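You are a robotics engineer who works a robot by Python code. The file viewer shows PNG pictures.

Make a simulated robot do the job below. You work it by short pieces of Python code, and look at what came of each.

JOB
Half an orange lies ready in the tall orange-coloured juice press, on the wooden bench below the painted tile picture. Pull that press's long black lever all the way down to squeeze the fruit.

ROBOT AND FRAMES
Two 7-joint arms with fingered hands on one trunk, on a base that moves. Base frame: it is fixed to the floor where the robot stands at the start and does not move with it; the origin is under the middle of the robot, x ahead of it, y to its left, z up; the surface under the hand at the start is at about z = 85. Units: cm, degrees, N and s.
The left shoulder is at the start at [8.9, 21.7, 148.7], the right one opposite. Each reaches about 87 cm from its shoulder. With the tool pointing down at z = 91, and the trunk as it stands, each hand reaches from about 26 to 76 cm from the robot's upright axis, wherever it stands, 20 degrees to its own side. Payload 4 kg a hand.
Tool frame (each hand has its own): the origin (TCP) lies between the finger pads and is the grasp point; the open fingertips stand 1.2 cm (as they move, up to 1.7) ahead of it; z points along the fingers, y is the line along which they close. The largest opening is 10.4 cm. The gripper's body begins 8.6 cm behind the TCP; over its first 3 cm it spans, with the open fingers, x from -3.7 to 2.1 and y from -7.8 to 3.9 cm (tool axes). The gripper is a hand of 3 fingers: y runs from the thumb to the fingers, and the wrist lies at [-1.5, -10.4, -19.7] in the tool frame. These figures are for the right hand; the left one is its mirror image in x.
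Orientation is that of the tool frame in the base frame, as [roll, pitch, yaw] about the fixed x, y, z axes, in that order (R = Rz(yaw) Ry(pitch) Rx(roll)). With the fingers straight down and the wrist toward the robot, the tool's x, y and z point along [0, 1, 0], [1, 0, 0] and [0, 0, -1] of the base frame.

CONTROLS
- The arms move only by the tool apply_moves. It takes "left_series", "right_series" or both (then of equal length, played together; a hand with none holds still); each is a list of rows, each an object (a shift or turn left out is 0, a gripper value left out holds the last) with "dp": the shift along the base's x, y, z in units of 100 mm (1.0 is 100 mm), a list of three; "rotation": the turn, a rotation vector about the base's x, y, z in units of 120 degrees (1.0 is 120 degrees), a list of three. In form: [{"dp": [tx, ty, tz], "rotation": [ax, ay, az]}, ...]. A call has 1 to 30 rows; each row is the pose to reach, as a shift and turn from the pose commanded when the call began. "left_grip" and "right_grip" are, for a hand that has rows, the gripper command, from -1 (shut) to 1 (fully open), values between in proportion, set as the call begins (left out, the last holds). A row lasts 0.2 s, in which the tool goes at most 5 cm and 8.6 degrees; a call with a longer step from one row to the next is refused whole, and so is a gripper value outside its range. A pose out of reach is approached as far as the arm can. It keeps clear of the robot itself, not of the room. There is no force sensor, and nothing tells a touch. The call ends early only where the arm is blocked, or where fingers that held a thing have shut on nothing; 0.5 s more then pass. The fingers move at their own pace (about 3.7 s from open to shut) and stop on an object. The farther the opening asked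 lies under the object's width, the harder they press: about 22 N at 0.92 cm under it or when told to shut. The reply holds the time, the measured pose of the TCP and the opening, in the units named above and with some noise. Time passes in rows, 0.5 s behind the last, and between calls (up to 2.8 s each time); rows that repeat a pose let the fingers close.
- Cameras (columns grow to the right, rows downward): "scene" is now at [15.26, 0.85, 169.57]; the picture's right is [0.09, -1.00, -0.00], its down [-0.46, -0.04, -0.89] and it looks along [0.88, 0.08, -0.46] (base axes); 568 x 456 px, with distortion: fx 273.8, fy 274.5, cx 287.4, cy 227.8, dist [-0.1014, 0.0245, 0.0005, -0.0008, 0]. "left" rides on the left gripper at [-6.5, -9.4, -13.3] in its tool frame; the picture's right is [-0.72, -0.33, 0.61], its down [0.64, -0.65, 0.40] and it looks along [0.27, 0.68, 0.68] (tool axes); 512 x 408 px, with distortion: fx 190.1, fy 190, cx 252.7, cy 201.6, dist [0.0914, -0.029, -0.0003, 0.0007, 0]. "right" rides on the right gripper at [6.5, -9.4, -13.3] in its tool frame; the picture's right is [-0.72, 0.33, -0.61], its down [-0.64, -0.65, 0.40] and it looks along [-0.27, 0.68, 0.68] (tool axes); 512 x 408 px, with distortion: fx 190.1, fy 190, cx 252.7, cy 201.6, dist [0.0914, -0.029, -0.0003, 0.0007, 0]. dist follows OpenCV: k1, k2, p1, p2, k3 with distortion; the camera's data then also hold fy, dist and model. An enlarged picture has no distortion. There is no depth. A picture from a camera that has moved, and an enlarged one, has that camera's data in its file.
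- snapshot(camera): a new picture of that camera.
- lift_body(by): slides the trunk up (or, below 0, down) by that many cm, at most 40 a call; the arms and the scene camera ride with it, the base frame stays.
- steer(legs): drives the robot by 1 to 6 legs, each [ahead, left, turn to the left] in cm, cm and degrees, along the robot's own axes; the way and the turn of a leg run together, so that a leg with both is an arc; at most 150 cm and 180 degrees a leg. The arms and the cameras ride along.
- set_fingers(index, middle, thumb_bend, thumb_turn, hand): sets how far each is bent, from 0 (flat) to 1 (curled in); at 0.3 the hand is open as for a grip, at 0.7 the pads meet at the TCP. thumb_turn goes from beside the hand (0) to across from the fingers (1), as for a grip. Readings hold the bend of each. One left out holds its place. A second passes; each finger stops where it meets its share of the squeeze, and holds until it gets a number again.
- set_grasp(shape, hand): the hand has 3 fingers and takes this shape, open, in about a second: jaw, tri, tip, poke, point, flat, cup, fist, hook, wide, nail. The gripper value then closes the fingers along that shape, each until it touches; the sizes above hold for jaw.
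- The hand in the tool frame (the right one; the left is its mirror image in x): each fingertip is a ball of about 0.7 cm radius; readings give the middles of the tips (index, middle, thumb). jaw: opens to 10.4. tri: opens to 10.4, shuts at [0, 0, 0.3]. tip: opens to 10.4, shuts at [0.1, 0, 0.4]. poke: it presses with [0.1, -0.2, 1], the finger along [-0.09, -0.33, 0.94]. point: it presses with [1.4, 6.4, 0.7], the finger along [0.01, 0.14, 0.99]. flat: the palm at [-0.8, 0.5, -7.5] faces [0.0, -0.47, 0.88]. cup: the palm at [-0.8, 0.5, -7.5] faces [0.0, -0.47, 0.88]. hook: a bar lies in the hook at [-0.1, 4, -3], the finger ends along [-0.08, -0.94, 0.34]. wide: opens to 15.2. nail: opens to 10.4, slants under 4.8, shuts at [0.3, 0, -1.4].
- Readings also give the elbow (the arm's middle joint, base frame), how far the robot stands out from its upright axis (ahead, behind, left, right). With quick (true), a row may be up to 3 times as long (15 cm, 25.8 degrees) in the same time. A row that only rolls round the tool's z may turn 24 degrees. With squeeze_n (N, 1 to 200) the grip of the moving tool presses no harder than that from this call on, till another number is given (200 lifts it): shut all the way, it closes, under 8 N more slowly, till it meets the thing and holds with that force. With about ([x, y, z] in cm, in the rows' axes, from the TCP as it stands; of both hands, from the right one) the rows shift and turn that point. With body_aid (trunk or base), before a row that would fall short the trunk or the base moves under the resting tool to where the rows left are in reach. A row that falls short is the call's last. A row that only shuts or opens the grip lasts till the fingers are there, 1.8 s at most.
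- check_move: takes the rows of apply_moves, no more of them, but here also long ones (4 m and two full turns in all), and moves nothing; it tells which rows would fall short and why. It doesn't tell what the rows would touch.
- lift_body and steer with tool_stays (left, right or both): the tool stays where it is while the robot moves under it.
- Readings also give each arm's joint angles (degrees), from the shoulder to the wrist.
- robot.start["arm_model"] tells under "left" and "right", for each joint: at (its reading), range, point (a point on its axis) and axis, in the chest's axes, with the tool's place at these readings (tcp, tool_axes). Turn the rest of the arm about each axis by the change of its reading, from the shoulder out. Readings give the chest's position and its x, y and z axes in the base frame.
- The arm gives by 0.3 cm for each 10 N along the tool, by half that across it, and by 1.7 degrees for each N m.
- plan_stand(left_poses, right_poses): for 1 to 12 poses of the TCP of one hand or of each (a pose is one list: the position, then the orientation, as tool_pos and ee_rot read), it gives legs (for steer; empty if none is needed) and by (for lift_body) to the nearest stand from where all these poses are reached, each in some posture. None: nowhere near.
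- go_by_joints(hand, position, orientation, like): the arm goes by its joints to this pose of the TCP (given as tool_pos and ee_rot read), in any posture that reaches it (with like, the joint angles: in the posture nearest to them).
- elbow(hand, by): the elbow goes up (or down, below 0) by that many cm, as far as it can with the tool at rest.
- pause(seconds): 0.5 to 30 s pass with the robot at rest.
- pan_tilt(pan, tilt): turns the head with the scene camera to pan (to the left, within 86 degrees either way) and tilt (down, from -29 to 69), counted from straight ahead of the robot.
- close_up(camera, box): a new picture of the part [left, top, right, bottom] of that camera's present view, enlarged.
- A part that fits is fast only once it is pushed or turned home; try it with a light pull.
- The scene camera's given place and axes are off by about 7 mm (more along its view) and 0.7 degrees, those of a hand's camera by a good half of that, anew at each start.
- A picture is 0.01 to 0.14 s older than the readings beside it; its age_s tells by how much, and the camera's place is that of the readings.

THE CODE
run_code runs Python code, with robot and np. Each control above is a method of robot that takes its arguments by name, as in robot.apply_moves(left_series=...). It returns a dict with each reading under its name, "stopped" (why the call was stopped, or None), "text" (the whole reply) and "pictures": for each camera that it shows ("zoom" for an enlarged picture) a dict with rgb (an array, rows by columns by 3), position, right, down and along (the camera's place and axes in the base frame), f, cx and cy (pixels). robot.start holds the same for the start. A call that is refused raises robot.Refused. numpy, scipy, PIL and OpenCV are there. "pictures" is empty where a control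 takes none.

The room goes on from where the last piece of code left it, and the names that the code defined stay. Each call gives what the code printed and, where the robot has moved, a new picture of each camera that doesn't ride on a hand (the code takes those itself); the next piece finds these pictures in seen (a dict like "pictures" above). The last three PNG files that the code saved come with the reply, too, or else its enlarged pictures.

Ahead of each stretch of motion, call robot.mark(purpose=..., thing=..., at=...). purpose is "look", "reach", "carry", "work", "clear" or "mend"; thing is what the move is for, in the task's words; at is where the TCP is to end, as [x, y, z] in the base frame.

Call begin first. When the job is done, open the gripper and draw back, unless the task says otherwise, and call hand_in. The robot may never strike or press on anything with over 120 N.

Request:
begin()

```text
The code runs in /workdir/runs/start0.
t: 0.0
left_tool_pos: [53.37, 19.49, 168.96]
left_ee_rot: [-179.9, 0.0, 90.0]
left_opening: 10.37
left_shape: jaw
left_bend: [0.3, 0.3, 0.3, 0.97]
left_fingertips: [[-0.63, 5.77, 0.3], [1.07, 5.91, 0.45], [0.05, -5.92, 0.26]]
left_joint angles: [111.6, 63.1, -46.4, 81.5, 85.0, -111.6, 42.7]
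left_elbow: [30.35, 38.83, 165.26]
right_tool_pos: [53.84, -29.82, 168.08]
right_ee_rot: [-179.9, -0.2, 89.9]
right_opening: 10.37
right_shape: jaw
right_bend: [0.3, 0.3, 0.3, 0.97]
right_fingertips: [[0.55, 5.78, 0.32], [-1.06, 5.96, 0.35], [-0.03, -6.0, 0.16]]
right_joint angles: [102.3, 71.0, -37.2, 79.6, 81.7, -112.7, 29.9]
right_elbow: [28.62, -43.51, 162.3]
trunk travel left (down, up): [-87.5, 6.5]
robot x, y, heading: [-0.32, 0.16, -0.2]
stands out: [61.4, 34.6, 46.8, 51.1]
chest position: [0.46, 0.0, 145.97]
chest axes: [[1.0, 0.0, -0.0026], [0.0, 1.0, 0.0004], [0.0026, -0.0004, 1.0]]
head pan, tilt: [5.3, 27.3]
at 0 s; pictures: scene
```

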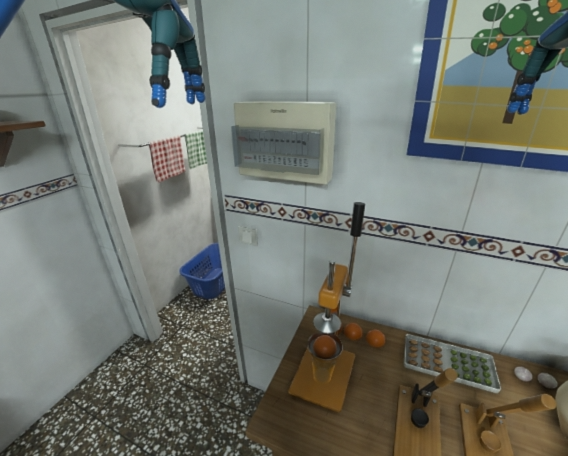

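```python
from PIL import Image
import cv2, json
print(robot.start.keys())
print(robot.start['arm_model'])
s=robot.snapshot(camera='scene')
P=s['pictures']['scene']
print({k:v for k,v in P.items() if k!='rgb'})
S0=P
Image.fromarray(P['rgb']).resize((1136,912),Image.LANCZOS).save('s.png')
z=robot.close_up(camera='scene',box=[250,190,430,420])
Z0=z['pictures']['zoom']
print({k:v for k,v in Z0.items() if k!='rgb'}, Z0['rgb'].shape)
Image.fromarray(Z0['rgb']).save('z.png')
```

```text
dict_keys(['stopped', 'text', 't', 'left_tool_pos', 'left_ee_rot', 'left_opening', 'left_shape', 'left_bend', 'left_fingertips', 'left_joint angles', 'left_elbow', 'right_tool_pos', 'right_ee_rot', 'right_opening', 'right_shape', 'right_bend', 'right_fingertips', 'right_joint angles', 'right_elbow', 'trunk travel left (down, up)', 'robot x, y, heading', 'stands out', 'chest position', 'chest axes', 'head pan, tilt', 'pictures', 'arm_model'])
{'left': {'at': [111.56, 63.11, -46.44, 81.52, 85.02, -111.6, 42.7], 'range': [[-66.0, 170.0], [-23.0, 147.0], [-147.0, 147.0], [2.0, 144.0], [-164.0, 164.0], [-115.0, 115.0], [-172.0, 172.0]], 'point': [[6.62, 15.55, 0.1], [8.54, 21.72, 2.8], [14.74, 27.58, 7.2], [29.89, 39.08, 19.4], [35.01, 34.78, 27.72], [42.01, 21.08, 43.11], [45.34, 21.08, 38.73]], 'axis': [[0.0008, -0.9554, -0.2952], [-0.3698, -0.2745, 0.8876], [-0.6458, -0.6109, -0.458], [0.7283, -0.3128, -0.6097], [-0.322, 0.6292, -0.7074], [-0.5394, -0.736, -0.4091], [-0.6048, 0.0007, 0.7963]], 'slides': [False, False, False, False, False, False, False], 'tcp': [52.53, 19.55, 23.43], 'tool_axes': [[-0.0008, 1.0, -0.0014], [1.0, 0.0008, 0.0038], [0.0038, -0.0014, -1.0]]}, 'right': {'at': [102.27, 71.04, -37.16, 79.62, 81.72, -112.68, 29.88], 'range': [[-66.0, 170.0], [-23.0, 147.0], [-147.0, 147.0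], [2.0, 144.0], [-164.0, 164.0], [-115.0, 115.0], [-172.0, 172.0]], 'point': [[6.62, -15.45, 0.11], [8.64, -21.7, 2.51], [14.16, -28.75, 5.97], [27.97, -43.4, 16.25], [33.64, -41.19, 25.02], [42.43, -31.19, 42.23], [45.76, -31.19, 37.85]], 'axis': [[-0.0008, -0.9552, 0.2959], [0.2149, -0.2891, -0.9329], [0.5755, -0.7343, 0.3601], [-0.7587, -0.3149, 0.5703], [0.404, 0.4593, 0.7911], [0.3965, -0.8673, 0.301], [0.6049, 0.0001, -0.7963]], 'slides': [False, False, False, False, False, False, False], 'tcp': [52.95, -29.68, 22.55], 'tool_axes': [[0.0003, 1.0, 0.0004], [1.0, -0.0003, 0.0038], [0.0038, 0.0004, -1.0]]}}
{'position': array([ 15.26,   0.85, 169.57]), 'right': array([ 9.240e-02, -9.957e-01, -6.000e-04]), 'down': array([-0.459 , -0.0421, -0.8874]), 'along': array([ 0.8836,  0.0823, -0.461 ]), 'f': 273.8, 'cx': 287.4, 'cy': 227.8, 'fy': 274.5, 'dist': array([-0.1014,  0.0245,  0.0005, -0.0008,  0.    ]), 'model': 'radial', 'age_s': 0.048}
{'position': array([ 15.26,   0.85, 169.57]), 'right': array([ 9.240e-02, -9.957e-01, -6.000e-04]), 'down': array([-0.459 , -0.0421, -0.8874]), 'along': array([ 0.8836,  0.0823, -0.461 ]), 'f': 506.4, 'cx': 178.0, 'cy': 71.9, 'age_s': 0.048} (453, 568, 3)
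at 0 s; pictures: s.png, z.png
```

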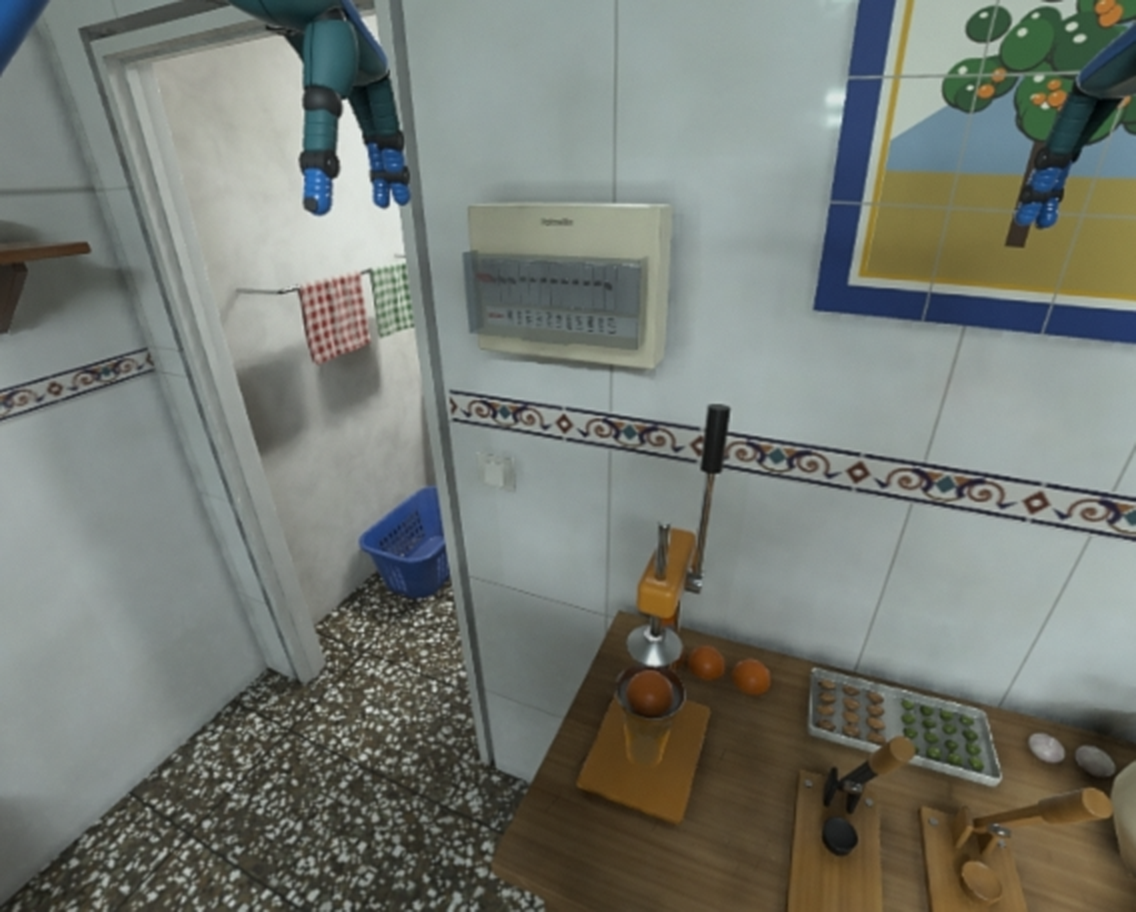

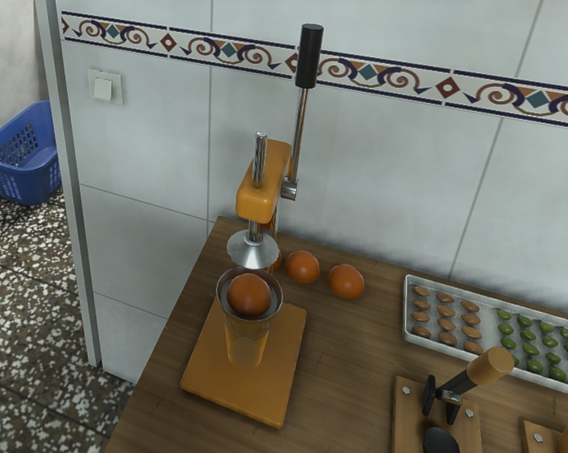

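```python
def save(P,name,scale=2):
    im=Image.fromarray(P['rgb']); im.resize((int(im.width*scale),int(im.height*scale)),Image.LANCZOS).save(name)
def info(P): print({k:v for k,v in P.items() if k!='rgb'}, P['rgb'].shape)
L0=robot.snapshot(camera='left')['pictures']['left']; R0=robot.snapshot(camera='right')['pictures']['right']
save(L0,'l.png'); save(R0,'r.png'); info(L0); info(R0)
Z1=robot.close_up(camera='scene',box=[285,195,415,305])['pictures']['zoom']; save(Z1,'z.png'); info(Z1)
```

```text
{'position': array([ 43.91,  12.92, 182.2 ]), 'right': array([-0.3257, -0.7197, -0.613 ]), 'down': array([-0.6542,  0.6397, -0.4035]), 'along': array([ 0.6826,  0.2696, -0.6793]), 'f': 190.1, 'cx': 252.7, 'cy': 201.6, 'fy': 190.0, 'dist': array([ 0.0914, -0.029 , -0.0003,  0.0007,  0.    ]), 'model': 'radial', 'age_s': 0.026} (408, 512, 3)
{'position': array([ 44.51, -23.43, 181.37]), 'right': array([ 0.3272, -0.7208,  0.6111]), 'down': array([-0.6546, -0.6392, -0.4035]), 'along': array([ 0.6815, -0.268 , -0.681 ]), 'f': 190.1, 'cx': 252.7, 'cy': 201.6, 'fy': 190.0, 'dist': array([ 0.0914, -0.029 , -0.0003,  0.0007,  0.    ]), 'model': 'radial', 'age_s': 0.044} (408, 512, 3)
{'position': array([ 15.26,   0.85, 169.57]), 'right': array([ 9.240e-02, -9.957e-01, -6.000e-04]), 'down': array([-0.459 , -0.0421, -0.8874]), 'along': array([ 0.8836,  0.0823, -0.461 ]), 'f': 1098.8, 'cx': 24.6, 'cy': 134.7, 'age_s': 0.048} (453, 568, 3)
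at 0 s; pictures: l.png, r.png, z.png
```

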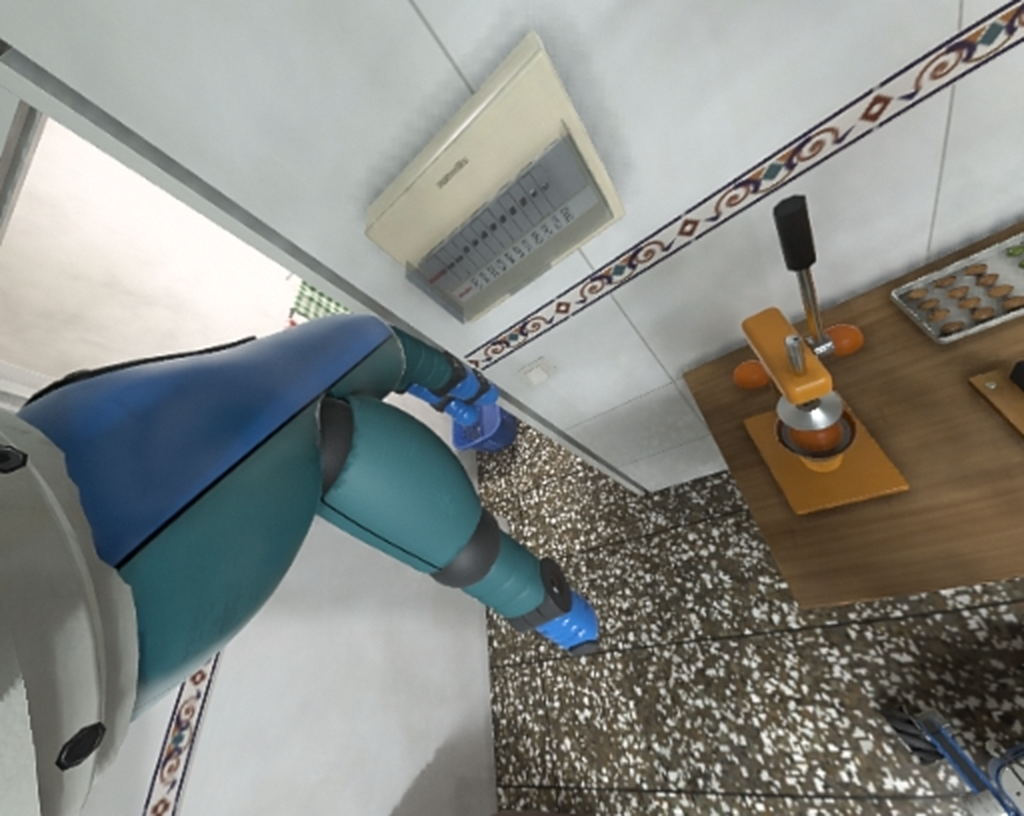

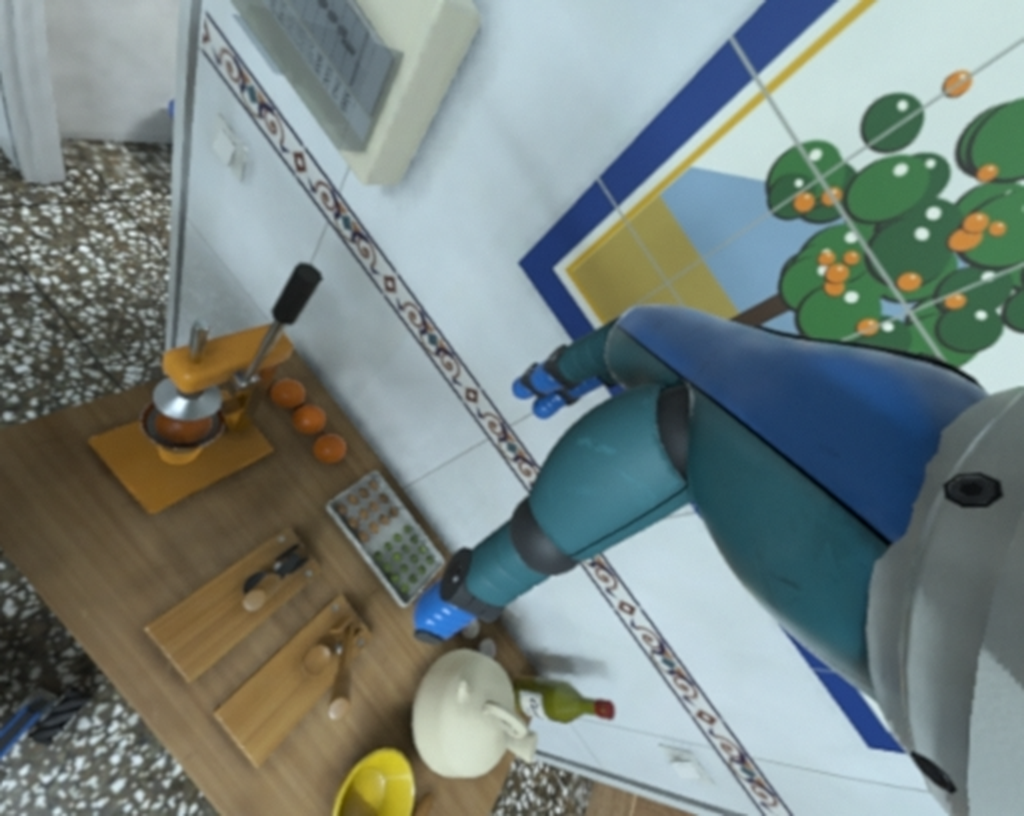

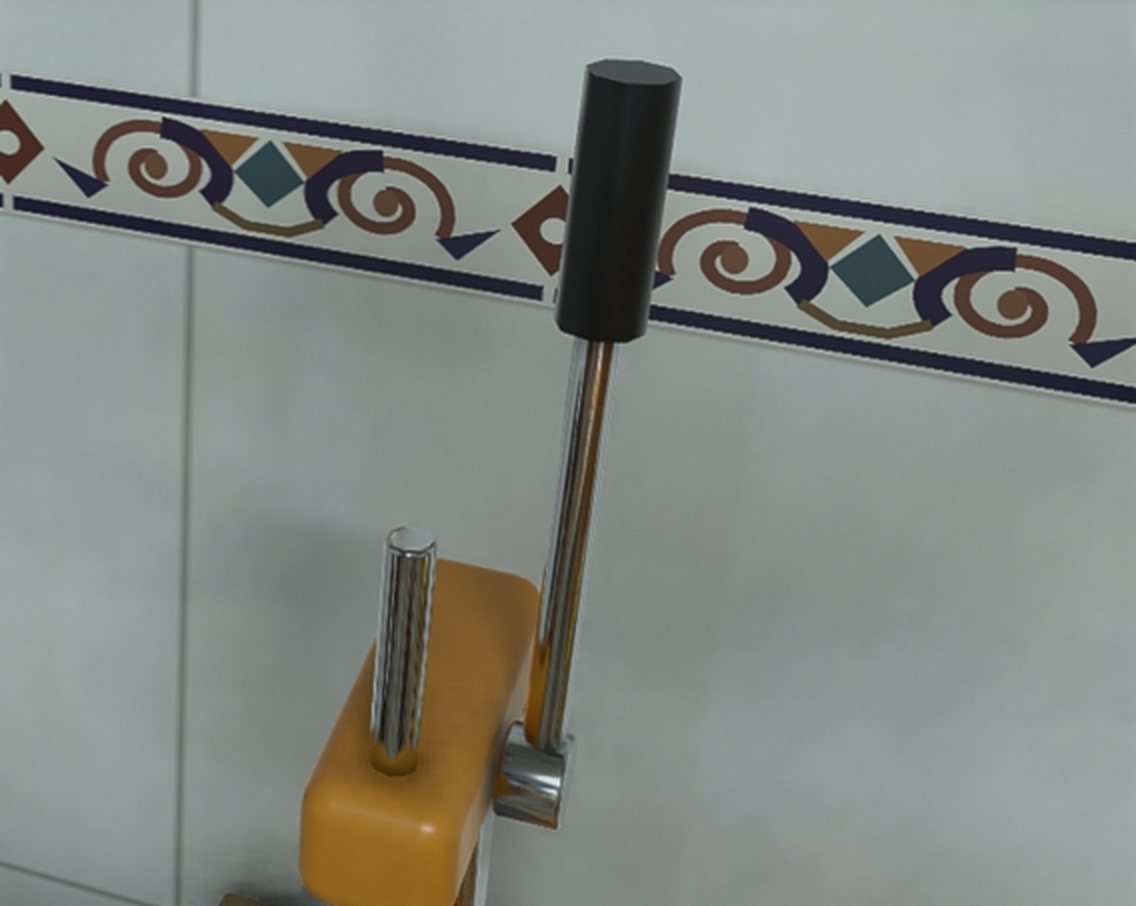

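```python
ZL=robot.close_up(camera='left',box=[340,90,480,265])['pictures']['zoom']; save(ZL,'zl.png'); info(ZL)
ZR=robot.close_up(camera='right',box=[30,125,180,265])['pictures']['zoom']; save(ZR,'zr.png'); info(ZR)
Z2=robot.close_up(camera='scene',box=[270,280,400,420])['pictures']['zoom']; save(Z2,'z2.png'); info(Z2)
```

```text
{'position': array([ 43.91,  12.92, 182.2 ]), 'right': array([-0.3257, -0.7197, -0.613 ]), 'down': array([-0.6542,  0.6397, -0.4035]), 'along': array([ 0.6826,  0.2696, -0.6793]), 'f': 460.2, 'cx': -102.4, 'cy': 259.7, 'age_s': 0.026} (410, 512, 3)
{'position': array([ 44.51, -23.43, 181.37]), 'right': array([ 0.3272, -0.7208,  0.6111]), 'down': array([-0.6546, -0.6392, -0.4035]), 'along': array([ 0.6815, -0.268 , -0.681 ]), 'f': 568.5, 'cx': 674.5, 'cy': 223.7, 'age_s': 0.044} (410, 512, 3)
{'position': array([ 15.26,   0.85, 169.57]), 'right': array([ 9.240e-02, -9.957e-01, -6.000e-04]), 'down': array([-0.459 , -0.0421, -0.8874]), 'along': array([ 0.8836,  0.0823, -0.461 ]), 'f': 815.8, 'cx': 131.7, 'cy': -155.7, 'age_s': 0.048} (453, 568, 3)
at 0 s; pictures: zl.png, zr.png, z2.png
```

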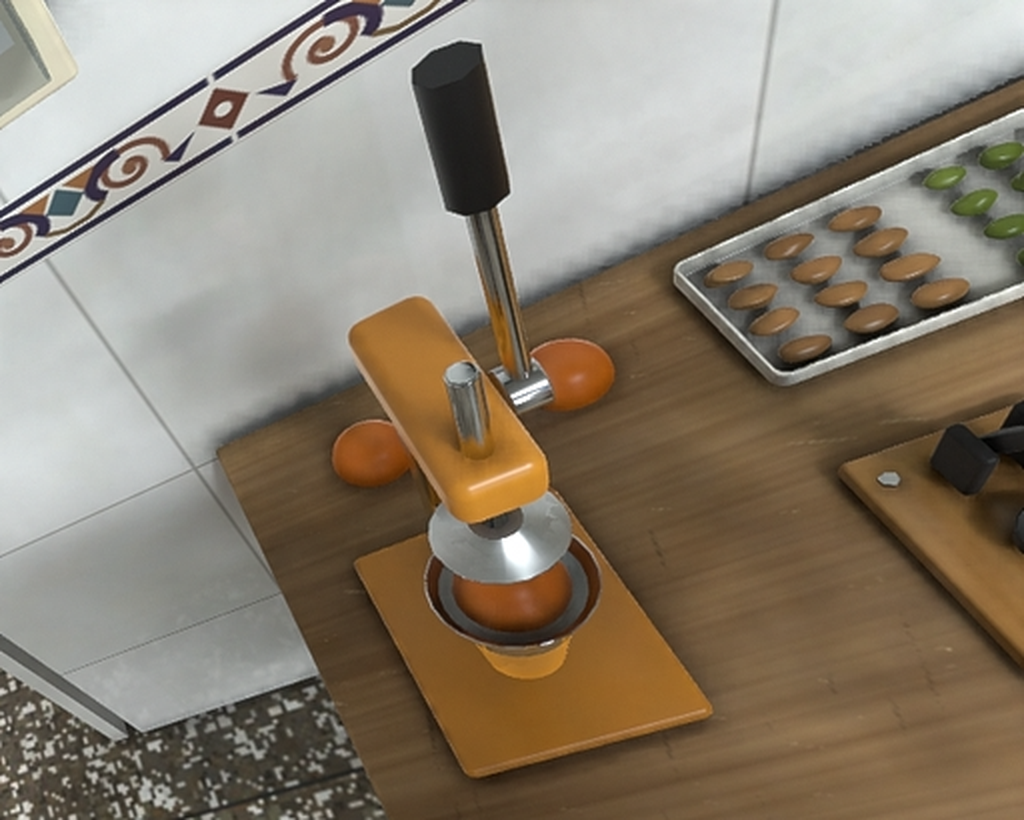

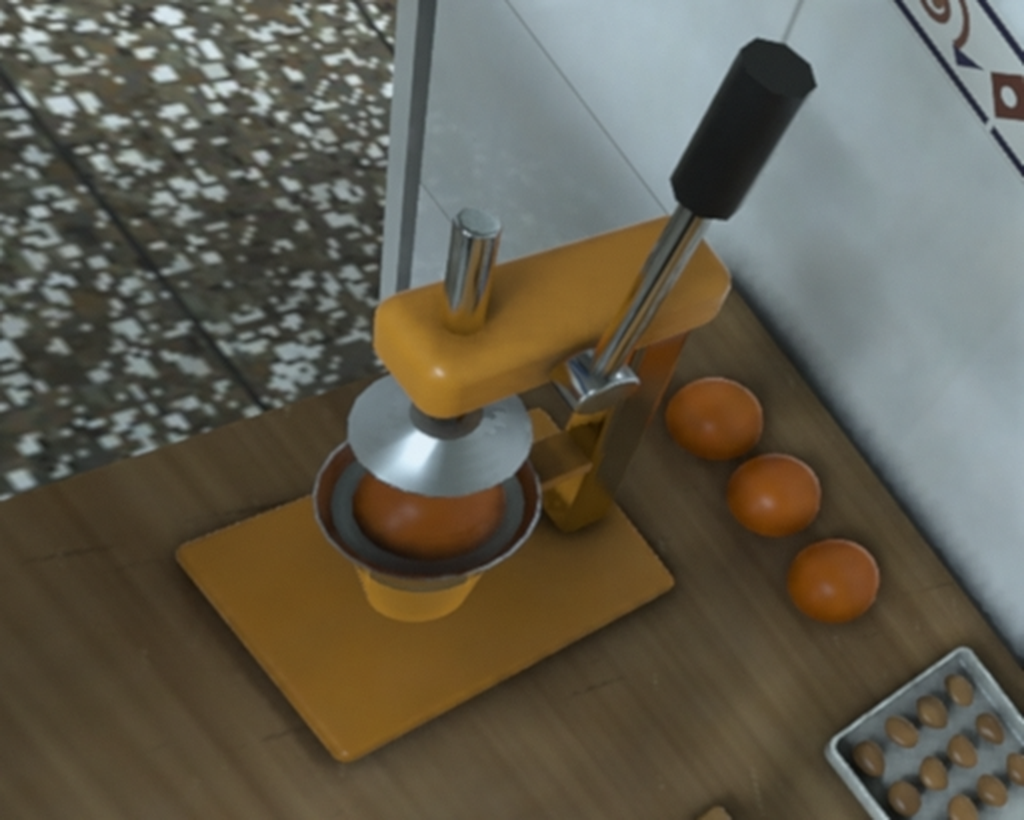

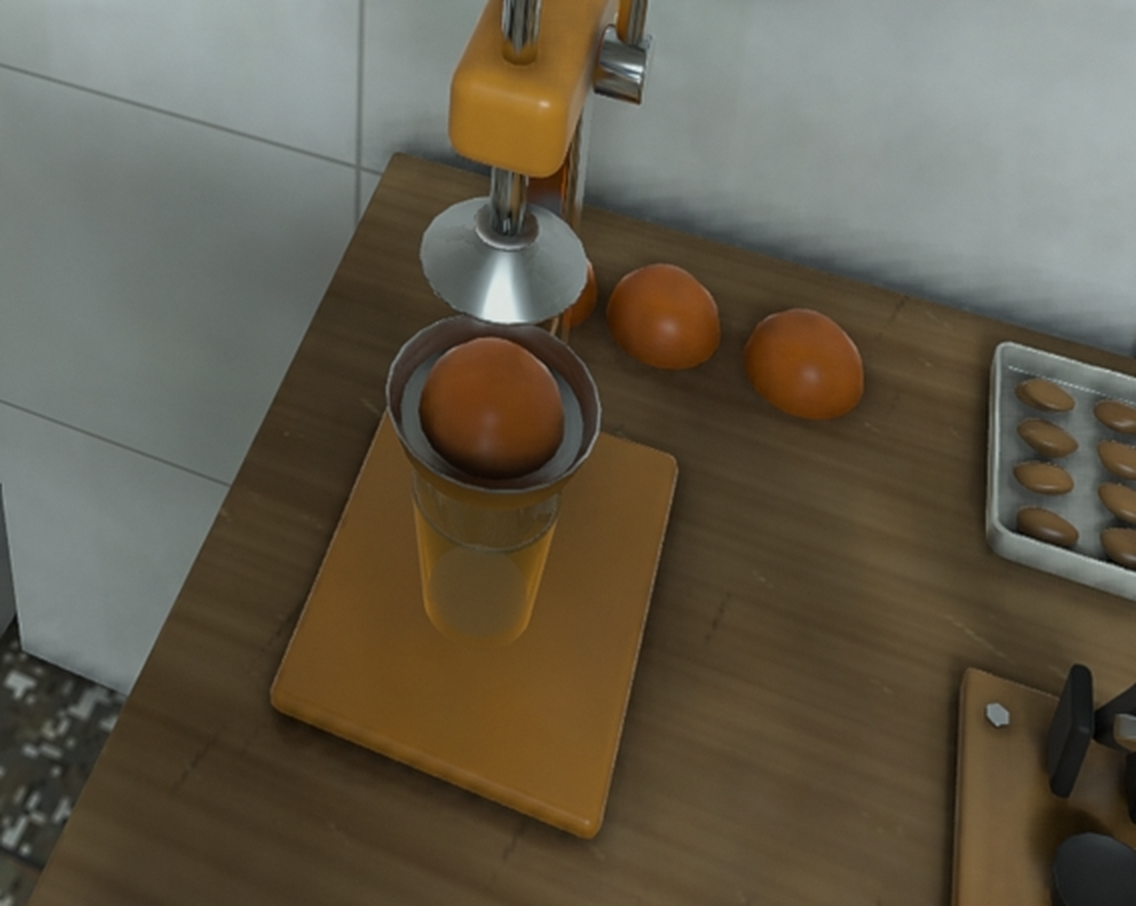

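```python
def ray(P,u,v,scale=2):
    u=(u+0.5)/scale-0.5; v=(v+0.5)/scale-0.5
    if 'dist' in P:
        K=np.array([[P['f'],0,P['cx']],[0,P.get('fy',P['f']),P['cy']],[0,0,1]])
        x,y=cv2.undistortPoints(np.array([[[u,v]]],float),K,np.array(P['dist'],float)).ravel()
    else:
        x=(u-P['cx'])/P['f']; y=(v-P['cy'])/P['f']
    d=x*np.array(P['right'])+y*np.array(P['down'])+np.array(P['along'])
    return np.array(P['position'],float), d/np.linalg.norm(d)
def tri(*rs):
    A=np.zeros((3,3));b=np.zeros(3)
    for o,d in rs:
        M=np.eye(3)-np.outer(d,d);A+=M;b+=M@o
    p=np.linalg.solve(A,b)
    return p,[round(float(np.linalg.norm(np.cross(p-o,d))),2) for o,d in rs]
def proj(P,p,scale=2):
    q=np.array(p)-P['position']; x=q@P['right']/(q@P['along']); y=q@P['down']/(q@P['along'])
    if 'dist' in P:
        k1,k2,p1,p2,k3=P['dist']; r2=x*x+y*y; c=1+k1*r2+k2*r2*r2+k3*r2**3
        x,y=x*c+2*p1*x*y+p2*(r2+2*x*x), y*c+p1*(r2+2*y*y)+2*p2*x*y
    return np.array([(P['f']*x+P['cx']+.5)*scale-.5,(P.get('fy',P['f'])*y+P['cy']+.5)*scale-.5])
def onz(r,z): o,d=r; return o+d*(z-o[2])/d[2]
np.set_printoptions(precision=2,suppress=True)
pts={
'grip_top':[(Z1,633,71),(ZL,448,64),(ZR,778,68)],
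'grip_bot':[(Z1,601,327),(ZL,478,192),(ZR,704,192)],
'ram_top':[(Z1,411,540),(ZL,462,374),(ZR,477,223)],
'hub_out':[(Z1,567,781),(ZL,544,381),(ZR,609,396)],
'base_FL':[(Z2,272,697),(ZL,470,775),(ZR,177,550)],
'base_FR':[(Z2,597,829),(ZL,712,709),(ZR,343,757)],
'base_BR':[(Z2,677,458),(ZR,674,580)],
'base_BL':[(ZL,355,561),(ZR,541,408)],
'bench_BL':[(Z2,394,153),(ZL,217,449)],
'bench_FL':[(S0,495,866),(L0,802,607)],
'or3':[(Z2,804,364),(ZL,571,374),(ZR,833,580)],
}
T={}
for k,v in pts.items():
    T[k],e=tri(*[ray(*a) for a in v]); print(k,T[k],e)
    if len(v)==3: print('    LR only',tri(*[ray(*a) for a in v[1:]]))
```

```text
grip_top [ 75.82 -10.26 145.  ] [0.38, 0.43, 0.07]
    LR only (array([ 76.13, -10.15, 144.47]), [0.15, 0.15])
grip_bot [ 74.85  -9.99 137.09] [0.45, 0.45, 0.04]
    LR only (array([ 75.15,  -9.8 , 136.52]), [0.11, 0.11])
ram_top [ 70.31  -4.38 131.98] [0.52, 0.57, 0.07]
    LR only (array([ 70.64,  -4.12, 131.1 ]), [0.15, 0.15])
hub_out [ 72.58 -10.29 121.24] [0.61, 0.75, 0.18]
    LR only (array([ 73.03, -10.1 , 119.95]), [0.3, 0.3])
base_FL [64.5   5.93 86.44] [0.87, 0.84, 0.13]
    LR only (array([64.8 ,  6.59, 84.54]), [0.21, 0.21])
base_FR [59.58 -9.71 87.01] [0.91, 0.74, 0.21]
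    LR only (array([59.79, -9.3 , 85.52]), [0.11, 0.11])
base_BR [ 79.3  -16.39  88.4 ] [0.36, 0.36]
base_BL [85.95  0.14 84.06] [0.23, 0.23]
bench_BL [105.85   0.57  84.19] [0.86, 0.86]
bench_FL [52.36 16.7  83.9 ] [0.93, 0.93]
or3 [ 87.45 -24.86  86.63] [0.76, 0.76, 0.1]
    LR only (array([ 88.23, -24.85,  84.69]), [0.19, 0.19])
at 0 s; pictures: none, as the robot has not moved
```

```python
def zoom_at(cam,P,p,half):
    u,v=proj(P,p,1)
    return robot.close_up(camera=cam,box=[float(u-half*1.25),float(v-half),float(u+half*1.25),float(v+half)])['pictures']['zoom']
HS=zoom_at('scene',S0,[71,-6,119],42); HL=zoom_at('left',L0,[71,-6,119],36); HR=zoom_at('right',R0,[71,-6,119],38)
save(HS,'a.png');save(HL,'b.png');save(HR,'c.png')
```

```text
at 0 s; pictures: a.png, b.png, c.png
```

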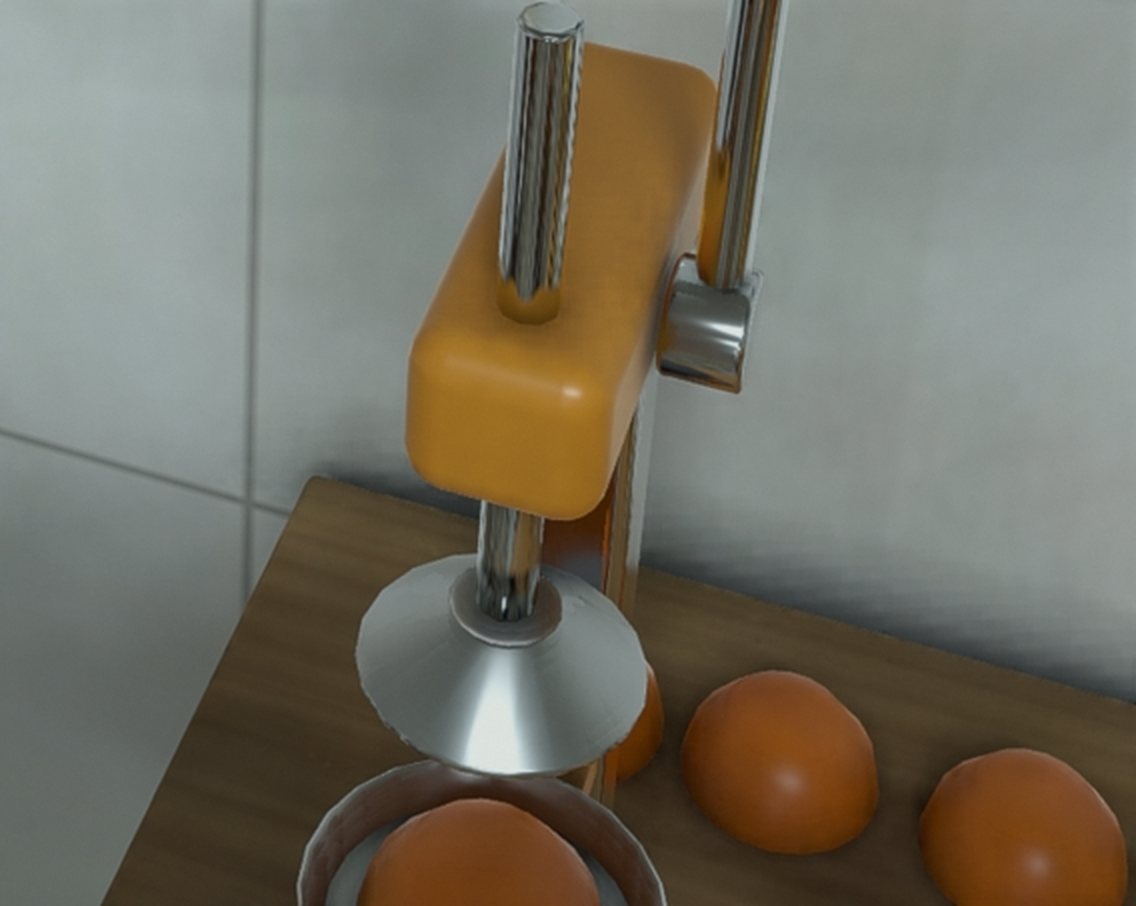

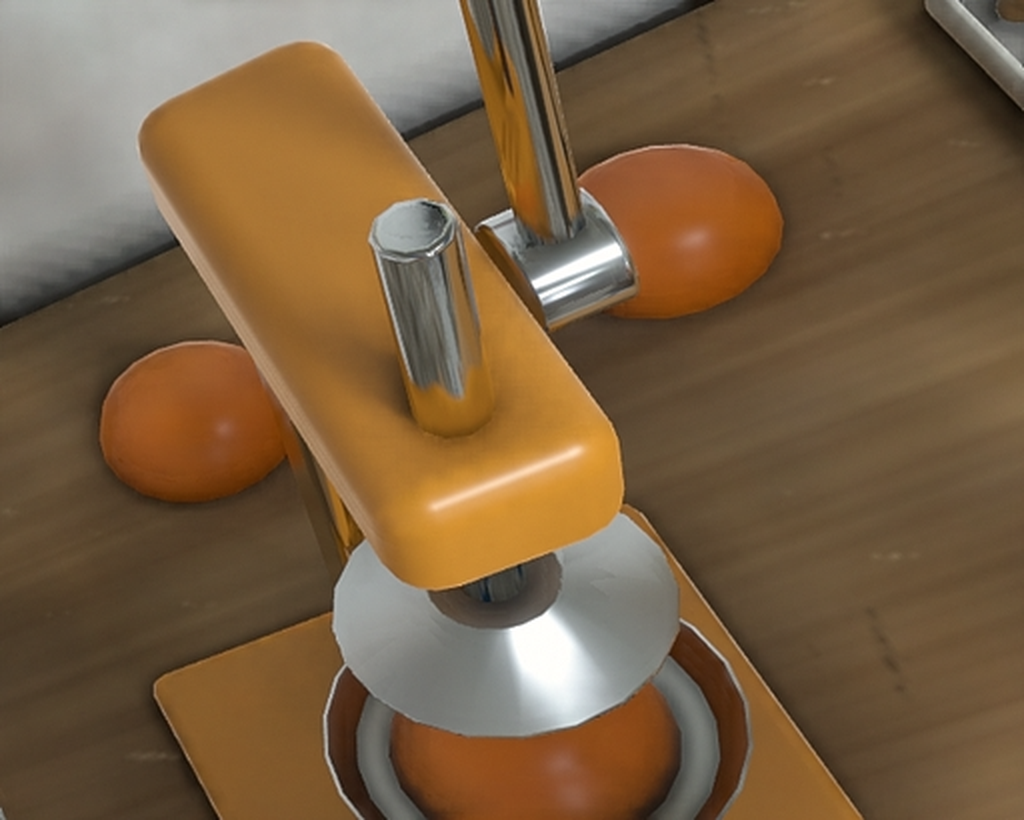

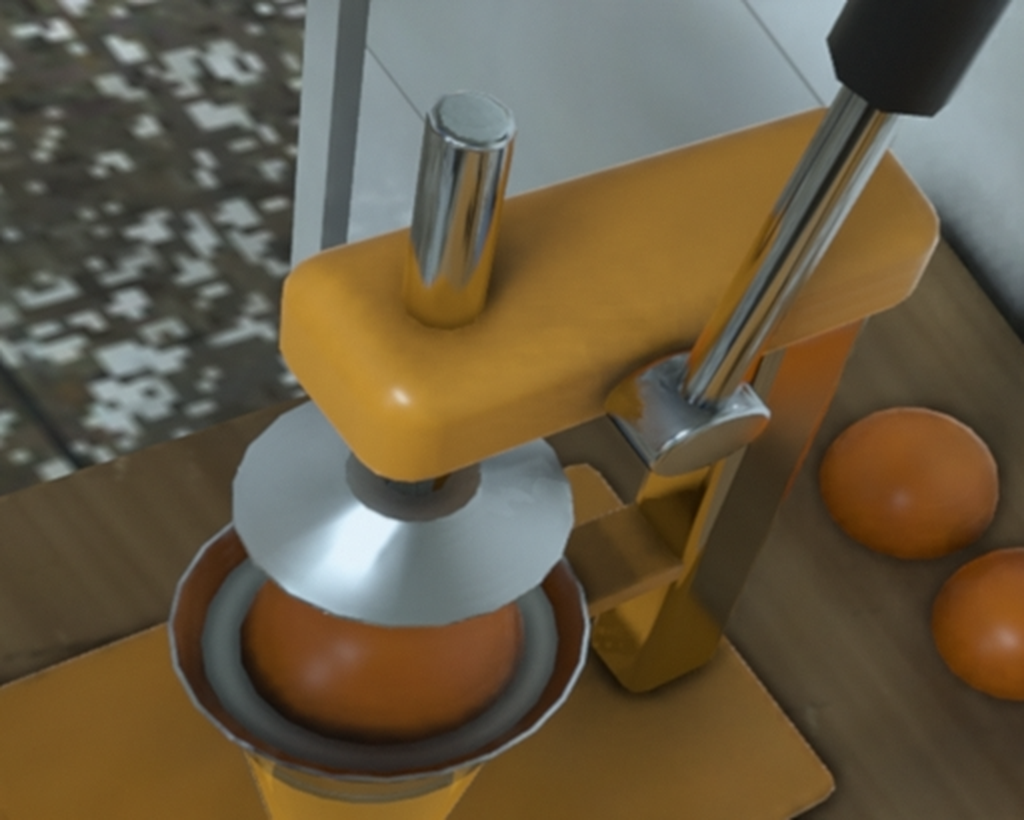

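```python
from scipy.optimize import least_squares
from scipy.spatial.transform import Rotation as Rot
def corr(P,c):
    M=np.array([P['right'],P['down'],P['along']]).T
    M2=M@Rot.from_rotvec(np.radians(c[3:])).as_matrix()
    Q=dict(P);Q['position']=P['position']+M@c[:3];Q['right'],Q['down'],Q['along']=M2.T
    return Q
names=['x0','y0','psi','zb','bw','bf','bb','zram','zhead','zcone','zcup','hb','hz','ho','ll','th0','Lt','Lb','Lr']
g0=dict(x0=70.3,y0=-4.3,psi=-17,zb=86.3,bw=8.3,bf=-8,bb=13,zram=131.5,zhead=123.5,zcone=110,zcup=103,hb=4,hz=120.5,ho=-5,ll=-4,th0=-8,Lt=24,Lb=16,Lr=1.7)
def model(g):
    ps=np.radians(g['psi']);b=np.array([np.cos(ps),np.sin(ps),0]);l=np.array([-np.sin(ps),np.cos(ps),0]);up=np.array([0,0,1.]);o=np.array([g['x0'],g['y0'],0])
    f=lambda x,y,z:o+x*b+y*l+z*up
    t=np.radians(g['th0']);u=up*np.cos(t)-b*np.sin(t);H=f(g['hb'],g['ll'],g['hz'])
    return dict(grip_top=H+u*g['Lt'],grip_bot=H+u*g['Lb'],rod_root=H+u*g['Lr'],ram_top=f(0,0,g['zram']),ram_root=f(0,0,g['zhead']),cone=f(0,0,g['zcone']),cup=f(0,0,g['zcup']),
      hub_out=f(g['hb'],g['ho'],g['hz']),base_FL=f(g['bf'],g['bw'],g['zb']),base_FR=f(g['bf'],-g['bw'],g['zb']),base_BR=f(g['bb'],-g['bw'],g['zb']),base_BL=f(g['bb'],g['bw'],g['zb']),H=H,b=b,l=l,u=u)
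obs=[('grip_top','s',Z1,633,71,1.5),('grip_top','l',ZL,448,64,1.5),('grip_top','r',ZR,778,68,1.5),
('grip_bot','s',Z1,601,327,3),('grip_bot','l',ZL,478,192,3),('grip_bot','r',ZR,704,192,3),
('ram_top','s',HS,550,19,2),('ram_top','l',HL,413,228,2),('ram_top','r',HR,471,117,2),
('ram_root','s',HS,529,304,3),('ram_root','l',HL,453,404,4),('ram_root','r',HR,445,297,4),
('rod_root','s',HS,724,276,4),('rod_root','l',HL,549,217,5),('rod_root','r',HR,708,385,5),
('hub_out','s',HS,752,331,3),('hub_out','r',HR,711,443,3),
('cone','s',HS,502,660,5),('cone','l',HL,506,608,7),('cone','r',HR,403,502,7),
('base_FL','s',Z2,271,697,4),('base_FL','l',ZL,470,775,3),('base_FL','r',ZR,176,549,3),
('base_FR','s',Z2,598,829,4),('base_FR','l',ZL,713,709,3),('base_FR','r',ZR,343,758,3),
('base_BR','s',Z2,678,456,4),('base_BR','r',ZR,675,580,3),('base_BL','l',ZL,354,560,3),('base_BL','r',ZR,541,406,3),
('bench_BL','s',Z2,394,152,3),('bench_BL','l',ZL,217,449,3),('bench_FL','s',S0,495,866,3),('bench_FL','l',L0,802,607,3),
('or3','s',Z2,804,364,2),('or3','l',ZL,571,374,3),('or3','r',ZR,833,580,2),
('or2','s',Z2,664,316,2),('or2','r',ZR,773,494,2),
]
free=['bench_BL','bench_FL','or3','or2']; T['or2']=np.array([89,-18,86.])
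def fit(obs,free):
    def unpack(x):
        g=dict(zip(names,x[:len(names)]));k=len(names)
        C={c:x[k+6*i:k+6*i+6] for i,c in enumerate('slr')};k+=18
        F={n:x[k+3*i:k+3*i+3] for i,n in enumerate(free)}
        return g,C,F
    def res(x):
        g,C,F=unpack(x);m=model(g);m.update(F);r=[]
        for n,c,P,u,v,sd in obs: r+=list((proj(corr(P,C[c]),m[n])-[u,v])/sd)
        r+=list(C['s']/[.4,.4,.6,.4,.4,.4])+list(C['l']/[.25,.25,.35,.25,.25,.25])+list(C['r']/[.25,.25,.35,.25,.25,.25])
        r+=[(F['bench_BL'][2]-F['bench_FL'][2])/.1,(F['or2'][2]-F['or3'][2])/.3]
        return np.array(r)
    x0=np.r_[[g0[n] for n in names],np.zeros(18),np.concatenate([T[n] for n in free])]
    s=least_squares(res,x0);sd=np.sqrt(np.diag(np.linalg.pinv(s.jac.T@s.jac)))
    g,C,F=unpack(s.x)
    print('cost',s.cost,len(s.fun));print({n:(round(g[n],2),round(sd[i],2)) for i,n in enumerate(names)});print(C,F)
    return g,C,F
g,C,F=fit(obs,free);m=model(g);print(m)
for n,a,b_ in [('tip1',(900,748),(253,600)),('tip2',(1095,803),(338,708))]:
    print(n,tri(ray(corr(S0,C['s']),*a),ray(corr(R0,C['r']),*b_)))
print('grip dia',96/2/Z1['f']*((m['grip_top']-Z1['position'])@Z1['along']))
```

```text
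cost 7.7381251038385335 98
{'x0': (np.float64(70.37), np.float64(0.42)), 'y0': (np.float64(-4.25), np.float64(0.22)), 'psi': (np.float64(-17.2), np.float64(0.33)), 'zb': (np.float64(86.17), np.float64(1.39)), 'bw': (np.float64(8.27), np.float64(0.13)), 'bf': (np.float64(-8.7), np.float64(0.17)), 'bb': (np.float64(12.95), np.float64(0.35)), 'zram': (np.float64(131.83), np.float64(0.6)), 'zhead': (np.float64(123.48), np.float64(0.71)), 'zcone': (np.float64(111.38), np.float64(0.88)), 'zcup': (np.float64(2754.64), np.float64(0.0)), 'hb': (np.float64(4.05), np.float64(0.12)), 'hz': (np.float64(120.87), np.float64(0.77)), 'ho': (np.float64(-4.96), np.float64(0.09)), 'll': (np.float64(-4.03), np.float64(0.06)), 'th0': (np.float64(-6.92), np.float64(0.4)), 'Lt': (np.float64(24.2), np.float64(0.35)), 'Lb': (np.float64(16.15), np.float64(0.26)), 'Lr': (np.float64(1.5), np.float64(0.12))}
{'s': array([-0.24,  0.2 , -0.21,  0.01, -0.25,  0.6 ]), 'l': array([ 0.02, -0.19,  0.02,  0.1 ,  0.1 , -0.09]), 'r': array([-0.06,  0.  , -0.08,  0.05, -0.03, -0.15])} {'bench_BL': array([105.85,   0.89,  84.16]), 'bench_FL': array([52.23, 17.02, 84.16]), 'or3': array([ 87.79, -24.76,  85.78]), 'or2': array([ 90.79, -16.58,  85.79])}
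{'grip_top': array([ 75.83, -10.16, 144.9 ]), 'grip_bot': array([ 74.9 ,  -9.87, 136.9 ]), 'rod_root': array([ 73.22,  -9.35, 122.37]), 'ram_top': array([ 70.37,  -4.25, 131.83]), 'ram_root': array([ 70.37,  -4.25, 123.48]), 'cone': array([ 70.37,  -4.25, 111.38]), 'cup': array([  70.37,   -4.25, 2754.64]), 'hub_out': array([ 72.77, -10.18, 120.87]), 'base_FL': array([64.5 ,  6.22, 86.17]), 'base_FR': array([59.61, -9.57, 86.17]), 'base_BR': array([ 80.29, -15.97,  86.17]), 'base_BL': array([85.18, -0.18, 86.17]), 'H': array([ 73.04,  -9.3 , 120.87]), 'b': array([ 0.96, -0.3 ,  0.  ]), 'l': array([0.3 , 0.96, 0.  ]), 'u': array([ 0.12, -0.04,  0.99])}
tip1 (array([ 52.19, -29.74, 116.33]), [0.13, 0.13])
tip2 (array([ 46.89, -47.05, 116.17]), [0.08, 0.08])
grip dia 2.795204832459777
at 0 s; pictures: none, as the robot has not moved
```

```python
up=np.array([0,0,1.])
H=m['H'].copy();b=m['b'].copy();l=m['l'].copy();th0=g['th0']
def gpose(th,Rr=20.3,delta=30,phi=15,depth=1.0):
    t=np.radians(th);d=np.radians(delta);f=np.radians(phi)
    u=up*np.cos(t)-b*np.sin(t);n=b*np.cos(t)+up*np.sin(t)
    y=n*np.cos(f)+l*np.sin(f);lp=l*np.cos(f)-n*np.sin(f)
    z=lp*np.cos(d)-u*np.sin(d);x=np.cross(y,z)
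    return H+Rr*u+depth*z,np.array([x,y,z]).T
def meas(r): return np.array(r['right_tool_pos'],float),Rot.from_euler('xyz',r['right_ee_rot'],degrees=True).as_matrix()
cmd=meas(robot.start)
def rows(poses):
    return [dict(dp=[float(a) for a in (p-cmd[0])/10],rotation=[float(a) for a in np.degrees(Rot.from_matrix(R@cmd[1].T).as_rotvec())/120]) for p,R in poses]
tip1=np.array([52.19,-29.74,116.33])
for delta,phi in [(30,15),(30,25),(35,10)]:
    ps=[gpose(th0,delta=delta,phi=phi,depth=-8)]+[gpose(t,delta=delta,phi=phi) for t in np.linspace(th0,135,20)]
    c=robot.check_move(right_series=rows(ps));print(delta,phi,c['text'])
    W=np.array([p+R@[-1.5,-10.4,-19.7] for p,R in ps])
    print(np.linalg.norm(W-tip1,axis=1).min(), np.linalg.norm(W-[8.9,-21.7,148.7],axis=1))
print(c.keys())
```

```text
30 15 right hand would fall short: row 21 (row 21: the arm is stretched; short by 1.2 cm and 3.0 degrees; the last pose is in reach with the trunk moved by -10.0 cm; with body_aid the robot looks for a place from which the rows are in reach)
right fingertips at the last pose, as now bent (base frame): [[56.5, -1.2, 110.4], [57.1, -2.1, 111.7], [63.4, -6.8, 102.8]]
15.775298376749312 [58.34 56.65 53.   49.47 46.15 43.16 40.61 38.66 37.42 36.99 37.4  38.62
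 40.56 43.09 46.07 49.39 52.91 56.56 60.25 63.91 67.51]
30 25 every row is in reach
right fingertips at the last pose, as now bent (base frame): [[57.2, -0.4, 110.0], [57.7, -1.3, 111.4], [63.0, -7.8, 103.0]]
15.071748953764763 [62.89 59.81 56.17 52.59 49.13 45.89 42.99 40.55 38.7  37.56 37.22 37.71
 38.98 40.94 43.47 46.44 49.72 53.21 56.81 60.45 64.06]
35 10 right hand would fall short: row 21 (row 21: the arm is stretched; short by 2.7 cm and 7.0 degrees; the last pose is in reach with the trunk moved by -15.0 cm; with body_aid the robot looks for a place from which the rows are in reach)
right fingertips at the last pose, as now bent (base frame): [[56.3, -1.6, 110.7], [56.9, -2.7, 111.9], [63.6, -6.4, 102.9]]
18.013645616320794 [56.53 55.45 51.61 47.91 44.47 41.4  38.85 36.99 35.94 35.8  36.59 38.22
 40.58 43.51 46.86 50.49 54.3  58.19 62.08 65.91 69.64]
dict_keys(['stopped', 'text', 'right hand would fall short', 'right fingertips at the last pose, as now bent (base frame)', 'pictures'])
at 0 s; pictures: scene
```

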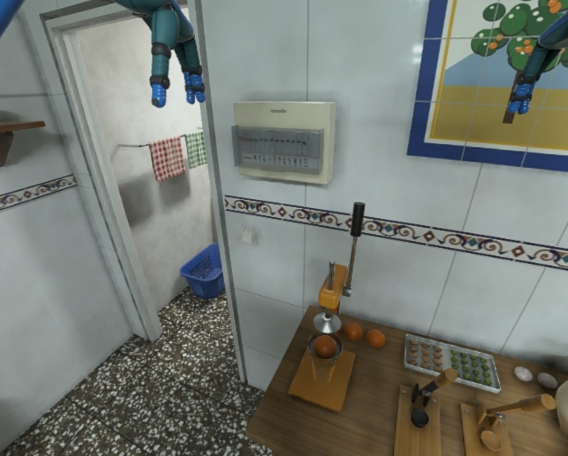

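```python
PHI=20;DEL=30
def G(th,**k): return gpose(th,delta=DEL,phi=PHI,**k)
def interp(a,b_,s):
    return a[0]+(b_[0]-a[0])*s, Rot.from_rotvec(Rot.from_matrix(b_[1]@a[1].T).as_rotvec()*s).as_matrix()@a[1]
def go(poses,**k):
    global cmd
    r=robot.apply_moves(right_series=rows(poses),**k)
    cmd=poses[-1]
    p,R=meas(r)
    print('stopped:',r['stopped'],'t',r['t'],'pos',p,'err',p-cmd[0],'rot err',np.degrees(Rot.from_matrix(R@cmd[1].T).as_rotvec()))
    print('open',r['right_opening'],'bend',r['right_bend'],'tips',r['right_fingertips'],'\njoints',r['right_joint angles'],'elbow',r['right_elbow'],'chest',r['chest position'],r['robot x, y, heading'])
    return r
pre=G(th0,depth=-7.5)
N=12
ss=[(1-np.cos(np.pi*(i+1)/N))/2 for i in range(N)]
path=[interp(cmd,pre,s) for s in ss]
print(pre[0],np.linalg.norm(np.diff([p for p,_ in path],axis=0),axis=1).max())
print(robot.check_move(right_series=rows(path))['text'])
robot.mark(purpose='reach',thing="the juice press's long black lever",at=[float(a) for a in G(th0,depth=1.5)[0]])
r=go(path)
print(r['text'])
R1=robot.snapshot(camera='right')['pictures']['right'];save(R1,'r.png')
S1=robot.close_up(camera='scene',box=[300,130,480,300])['pictures']['zoom'];save(S1,'s.png')
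```

```text
[ 76.11 -16.64 144.48] 4.5328811328262715
every row is in reach
right fingertips at the last pose, as now bent (base frame): [[81.7, -15.7, 144.3], [81.6, -16.4, 142.8], [70.0, -16.7, 145.2]]
stopped: None t 3.0 pos [ 76.03 -16.69 144.36] err [-0.08 -0.05 -0.12] rot err [-0.08  0.01  0.16]
open 10.37 bend [0.3, 0.3, 0.3, 0.97] tips [[0.55, 5.78, 0.32], [-1.06, 5.96, 0.35], [-0.03, -6.0, 0.16]] 
joints [68.9, 46.6, -30.7, 53.0, 106.0, -63.0, 30.4] elbow [36.65, -38.48, 143.6] chest [0.52, 0.07, 145.91] [-0.32, 0.16, -0.2]
t: 3.0
left_tool_pos: [53.31, 19.52, 169.02]
left_ee_rot: [-179.9, 0.0, 90.0]
left_opening: 10.37
left_shape: jaw
left_bend: [0.3, 0.3, 0.3, 0.97]
left_fingertips: [[-0.63, 5.77, 0.3], [1.07, 5.91, 0.45], [0.05, -5.92, 0.26]]
left_joint angles: [111.6, 63.2, -46.4, 81.7, 85.1, -111.7, 42.8]
left_elbow: [30.54, 39.23, 165.43]
right_tool_pos: [76.03, -16.69, 144.36]
right_ee_rot: [-166.2, -61.6, 80.9]
right_opening: 10.37
right_shape: jaw
right_bend: [0.3, 0.3, 0.3, 0.97]
right_fingertips: [[0.55, 5.78, 0.32], [-1.06, 5.96, 0.35], [-0.03, -6.0, 0.16]]
right_joint angles: [68.9, 46.6, -30.7, 53.0, 106.0, -63.0, 30.4]
right_elbow: [36.65, -38.48, 143.6]
right joints allow a turn about the tool's z of: [50.0, -40.0]
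trunk travel left (down, up): [-87.5, 6.5]
robot x, y, heading: [-0.32, 0.16, -0.2]
stands out: [84.0, 34.6, 46.9, 45.9]
chest position: [0.52, 0.07, 145.91]
chest axes: [[1.0, 0.0, -0.0031], [0.0, 1.0, 0.0002], [0.0031, -0.0002, 1.0]]
head pan, tilt: [5.3, 27.3]
at 3 s; pictures: scene, r.png, s.png
```

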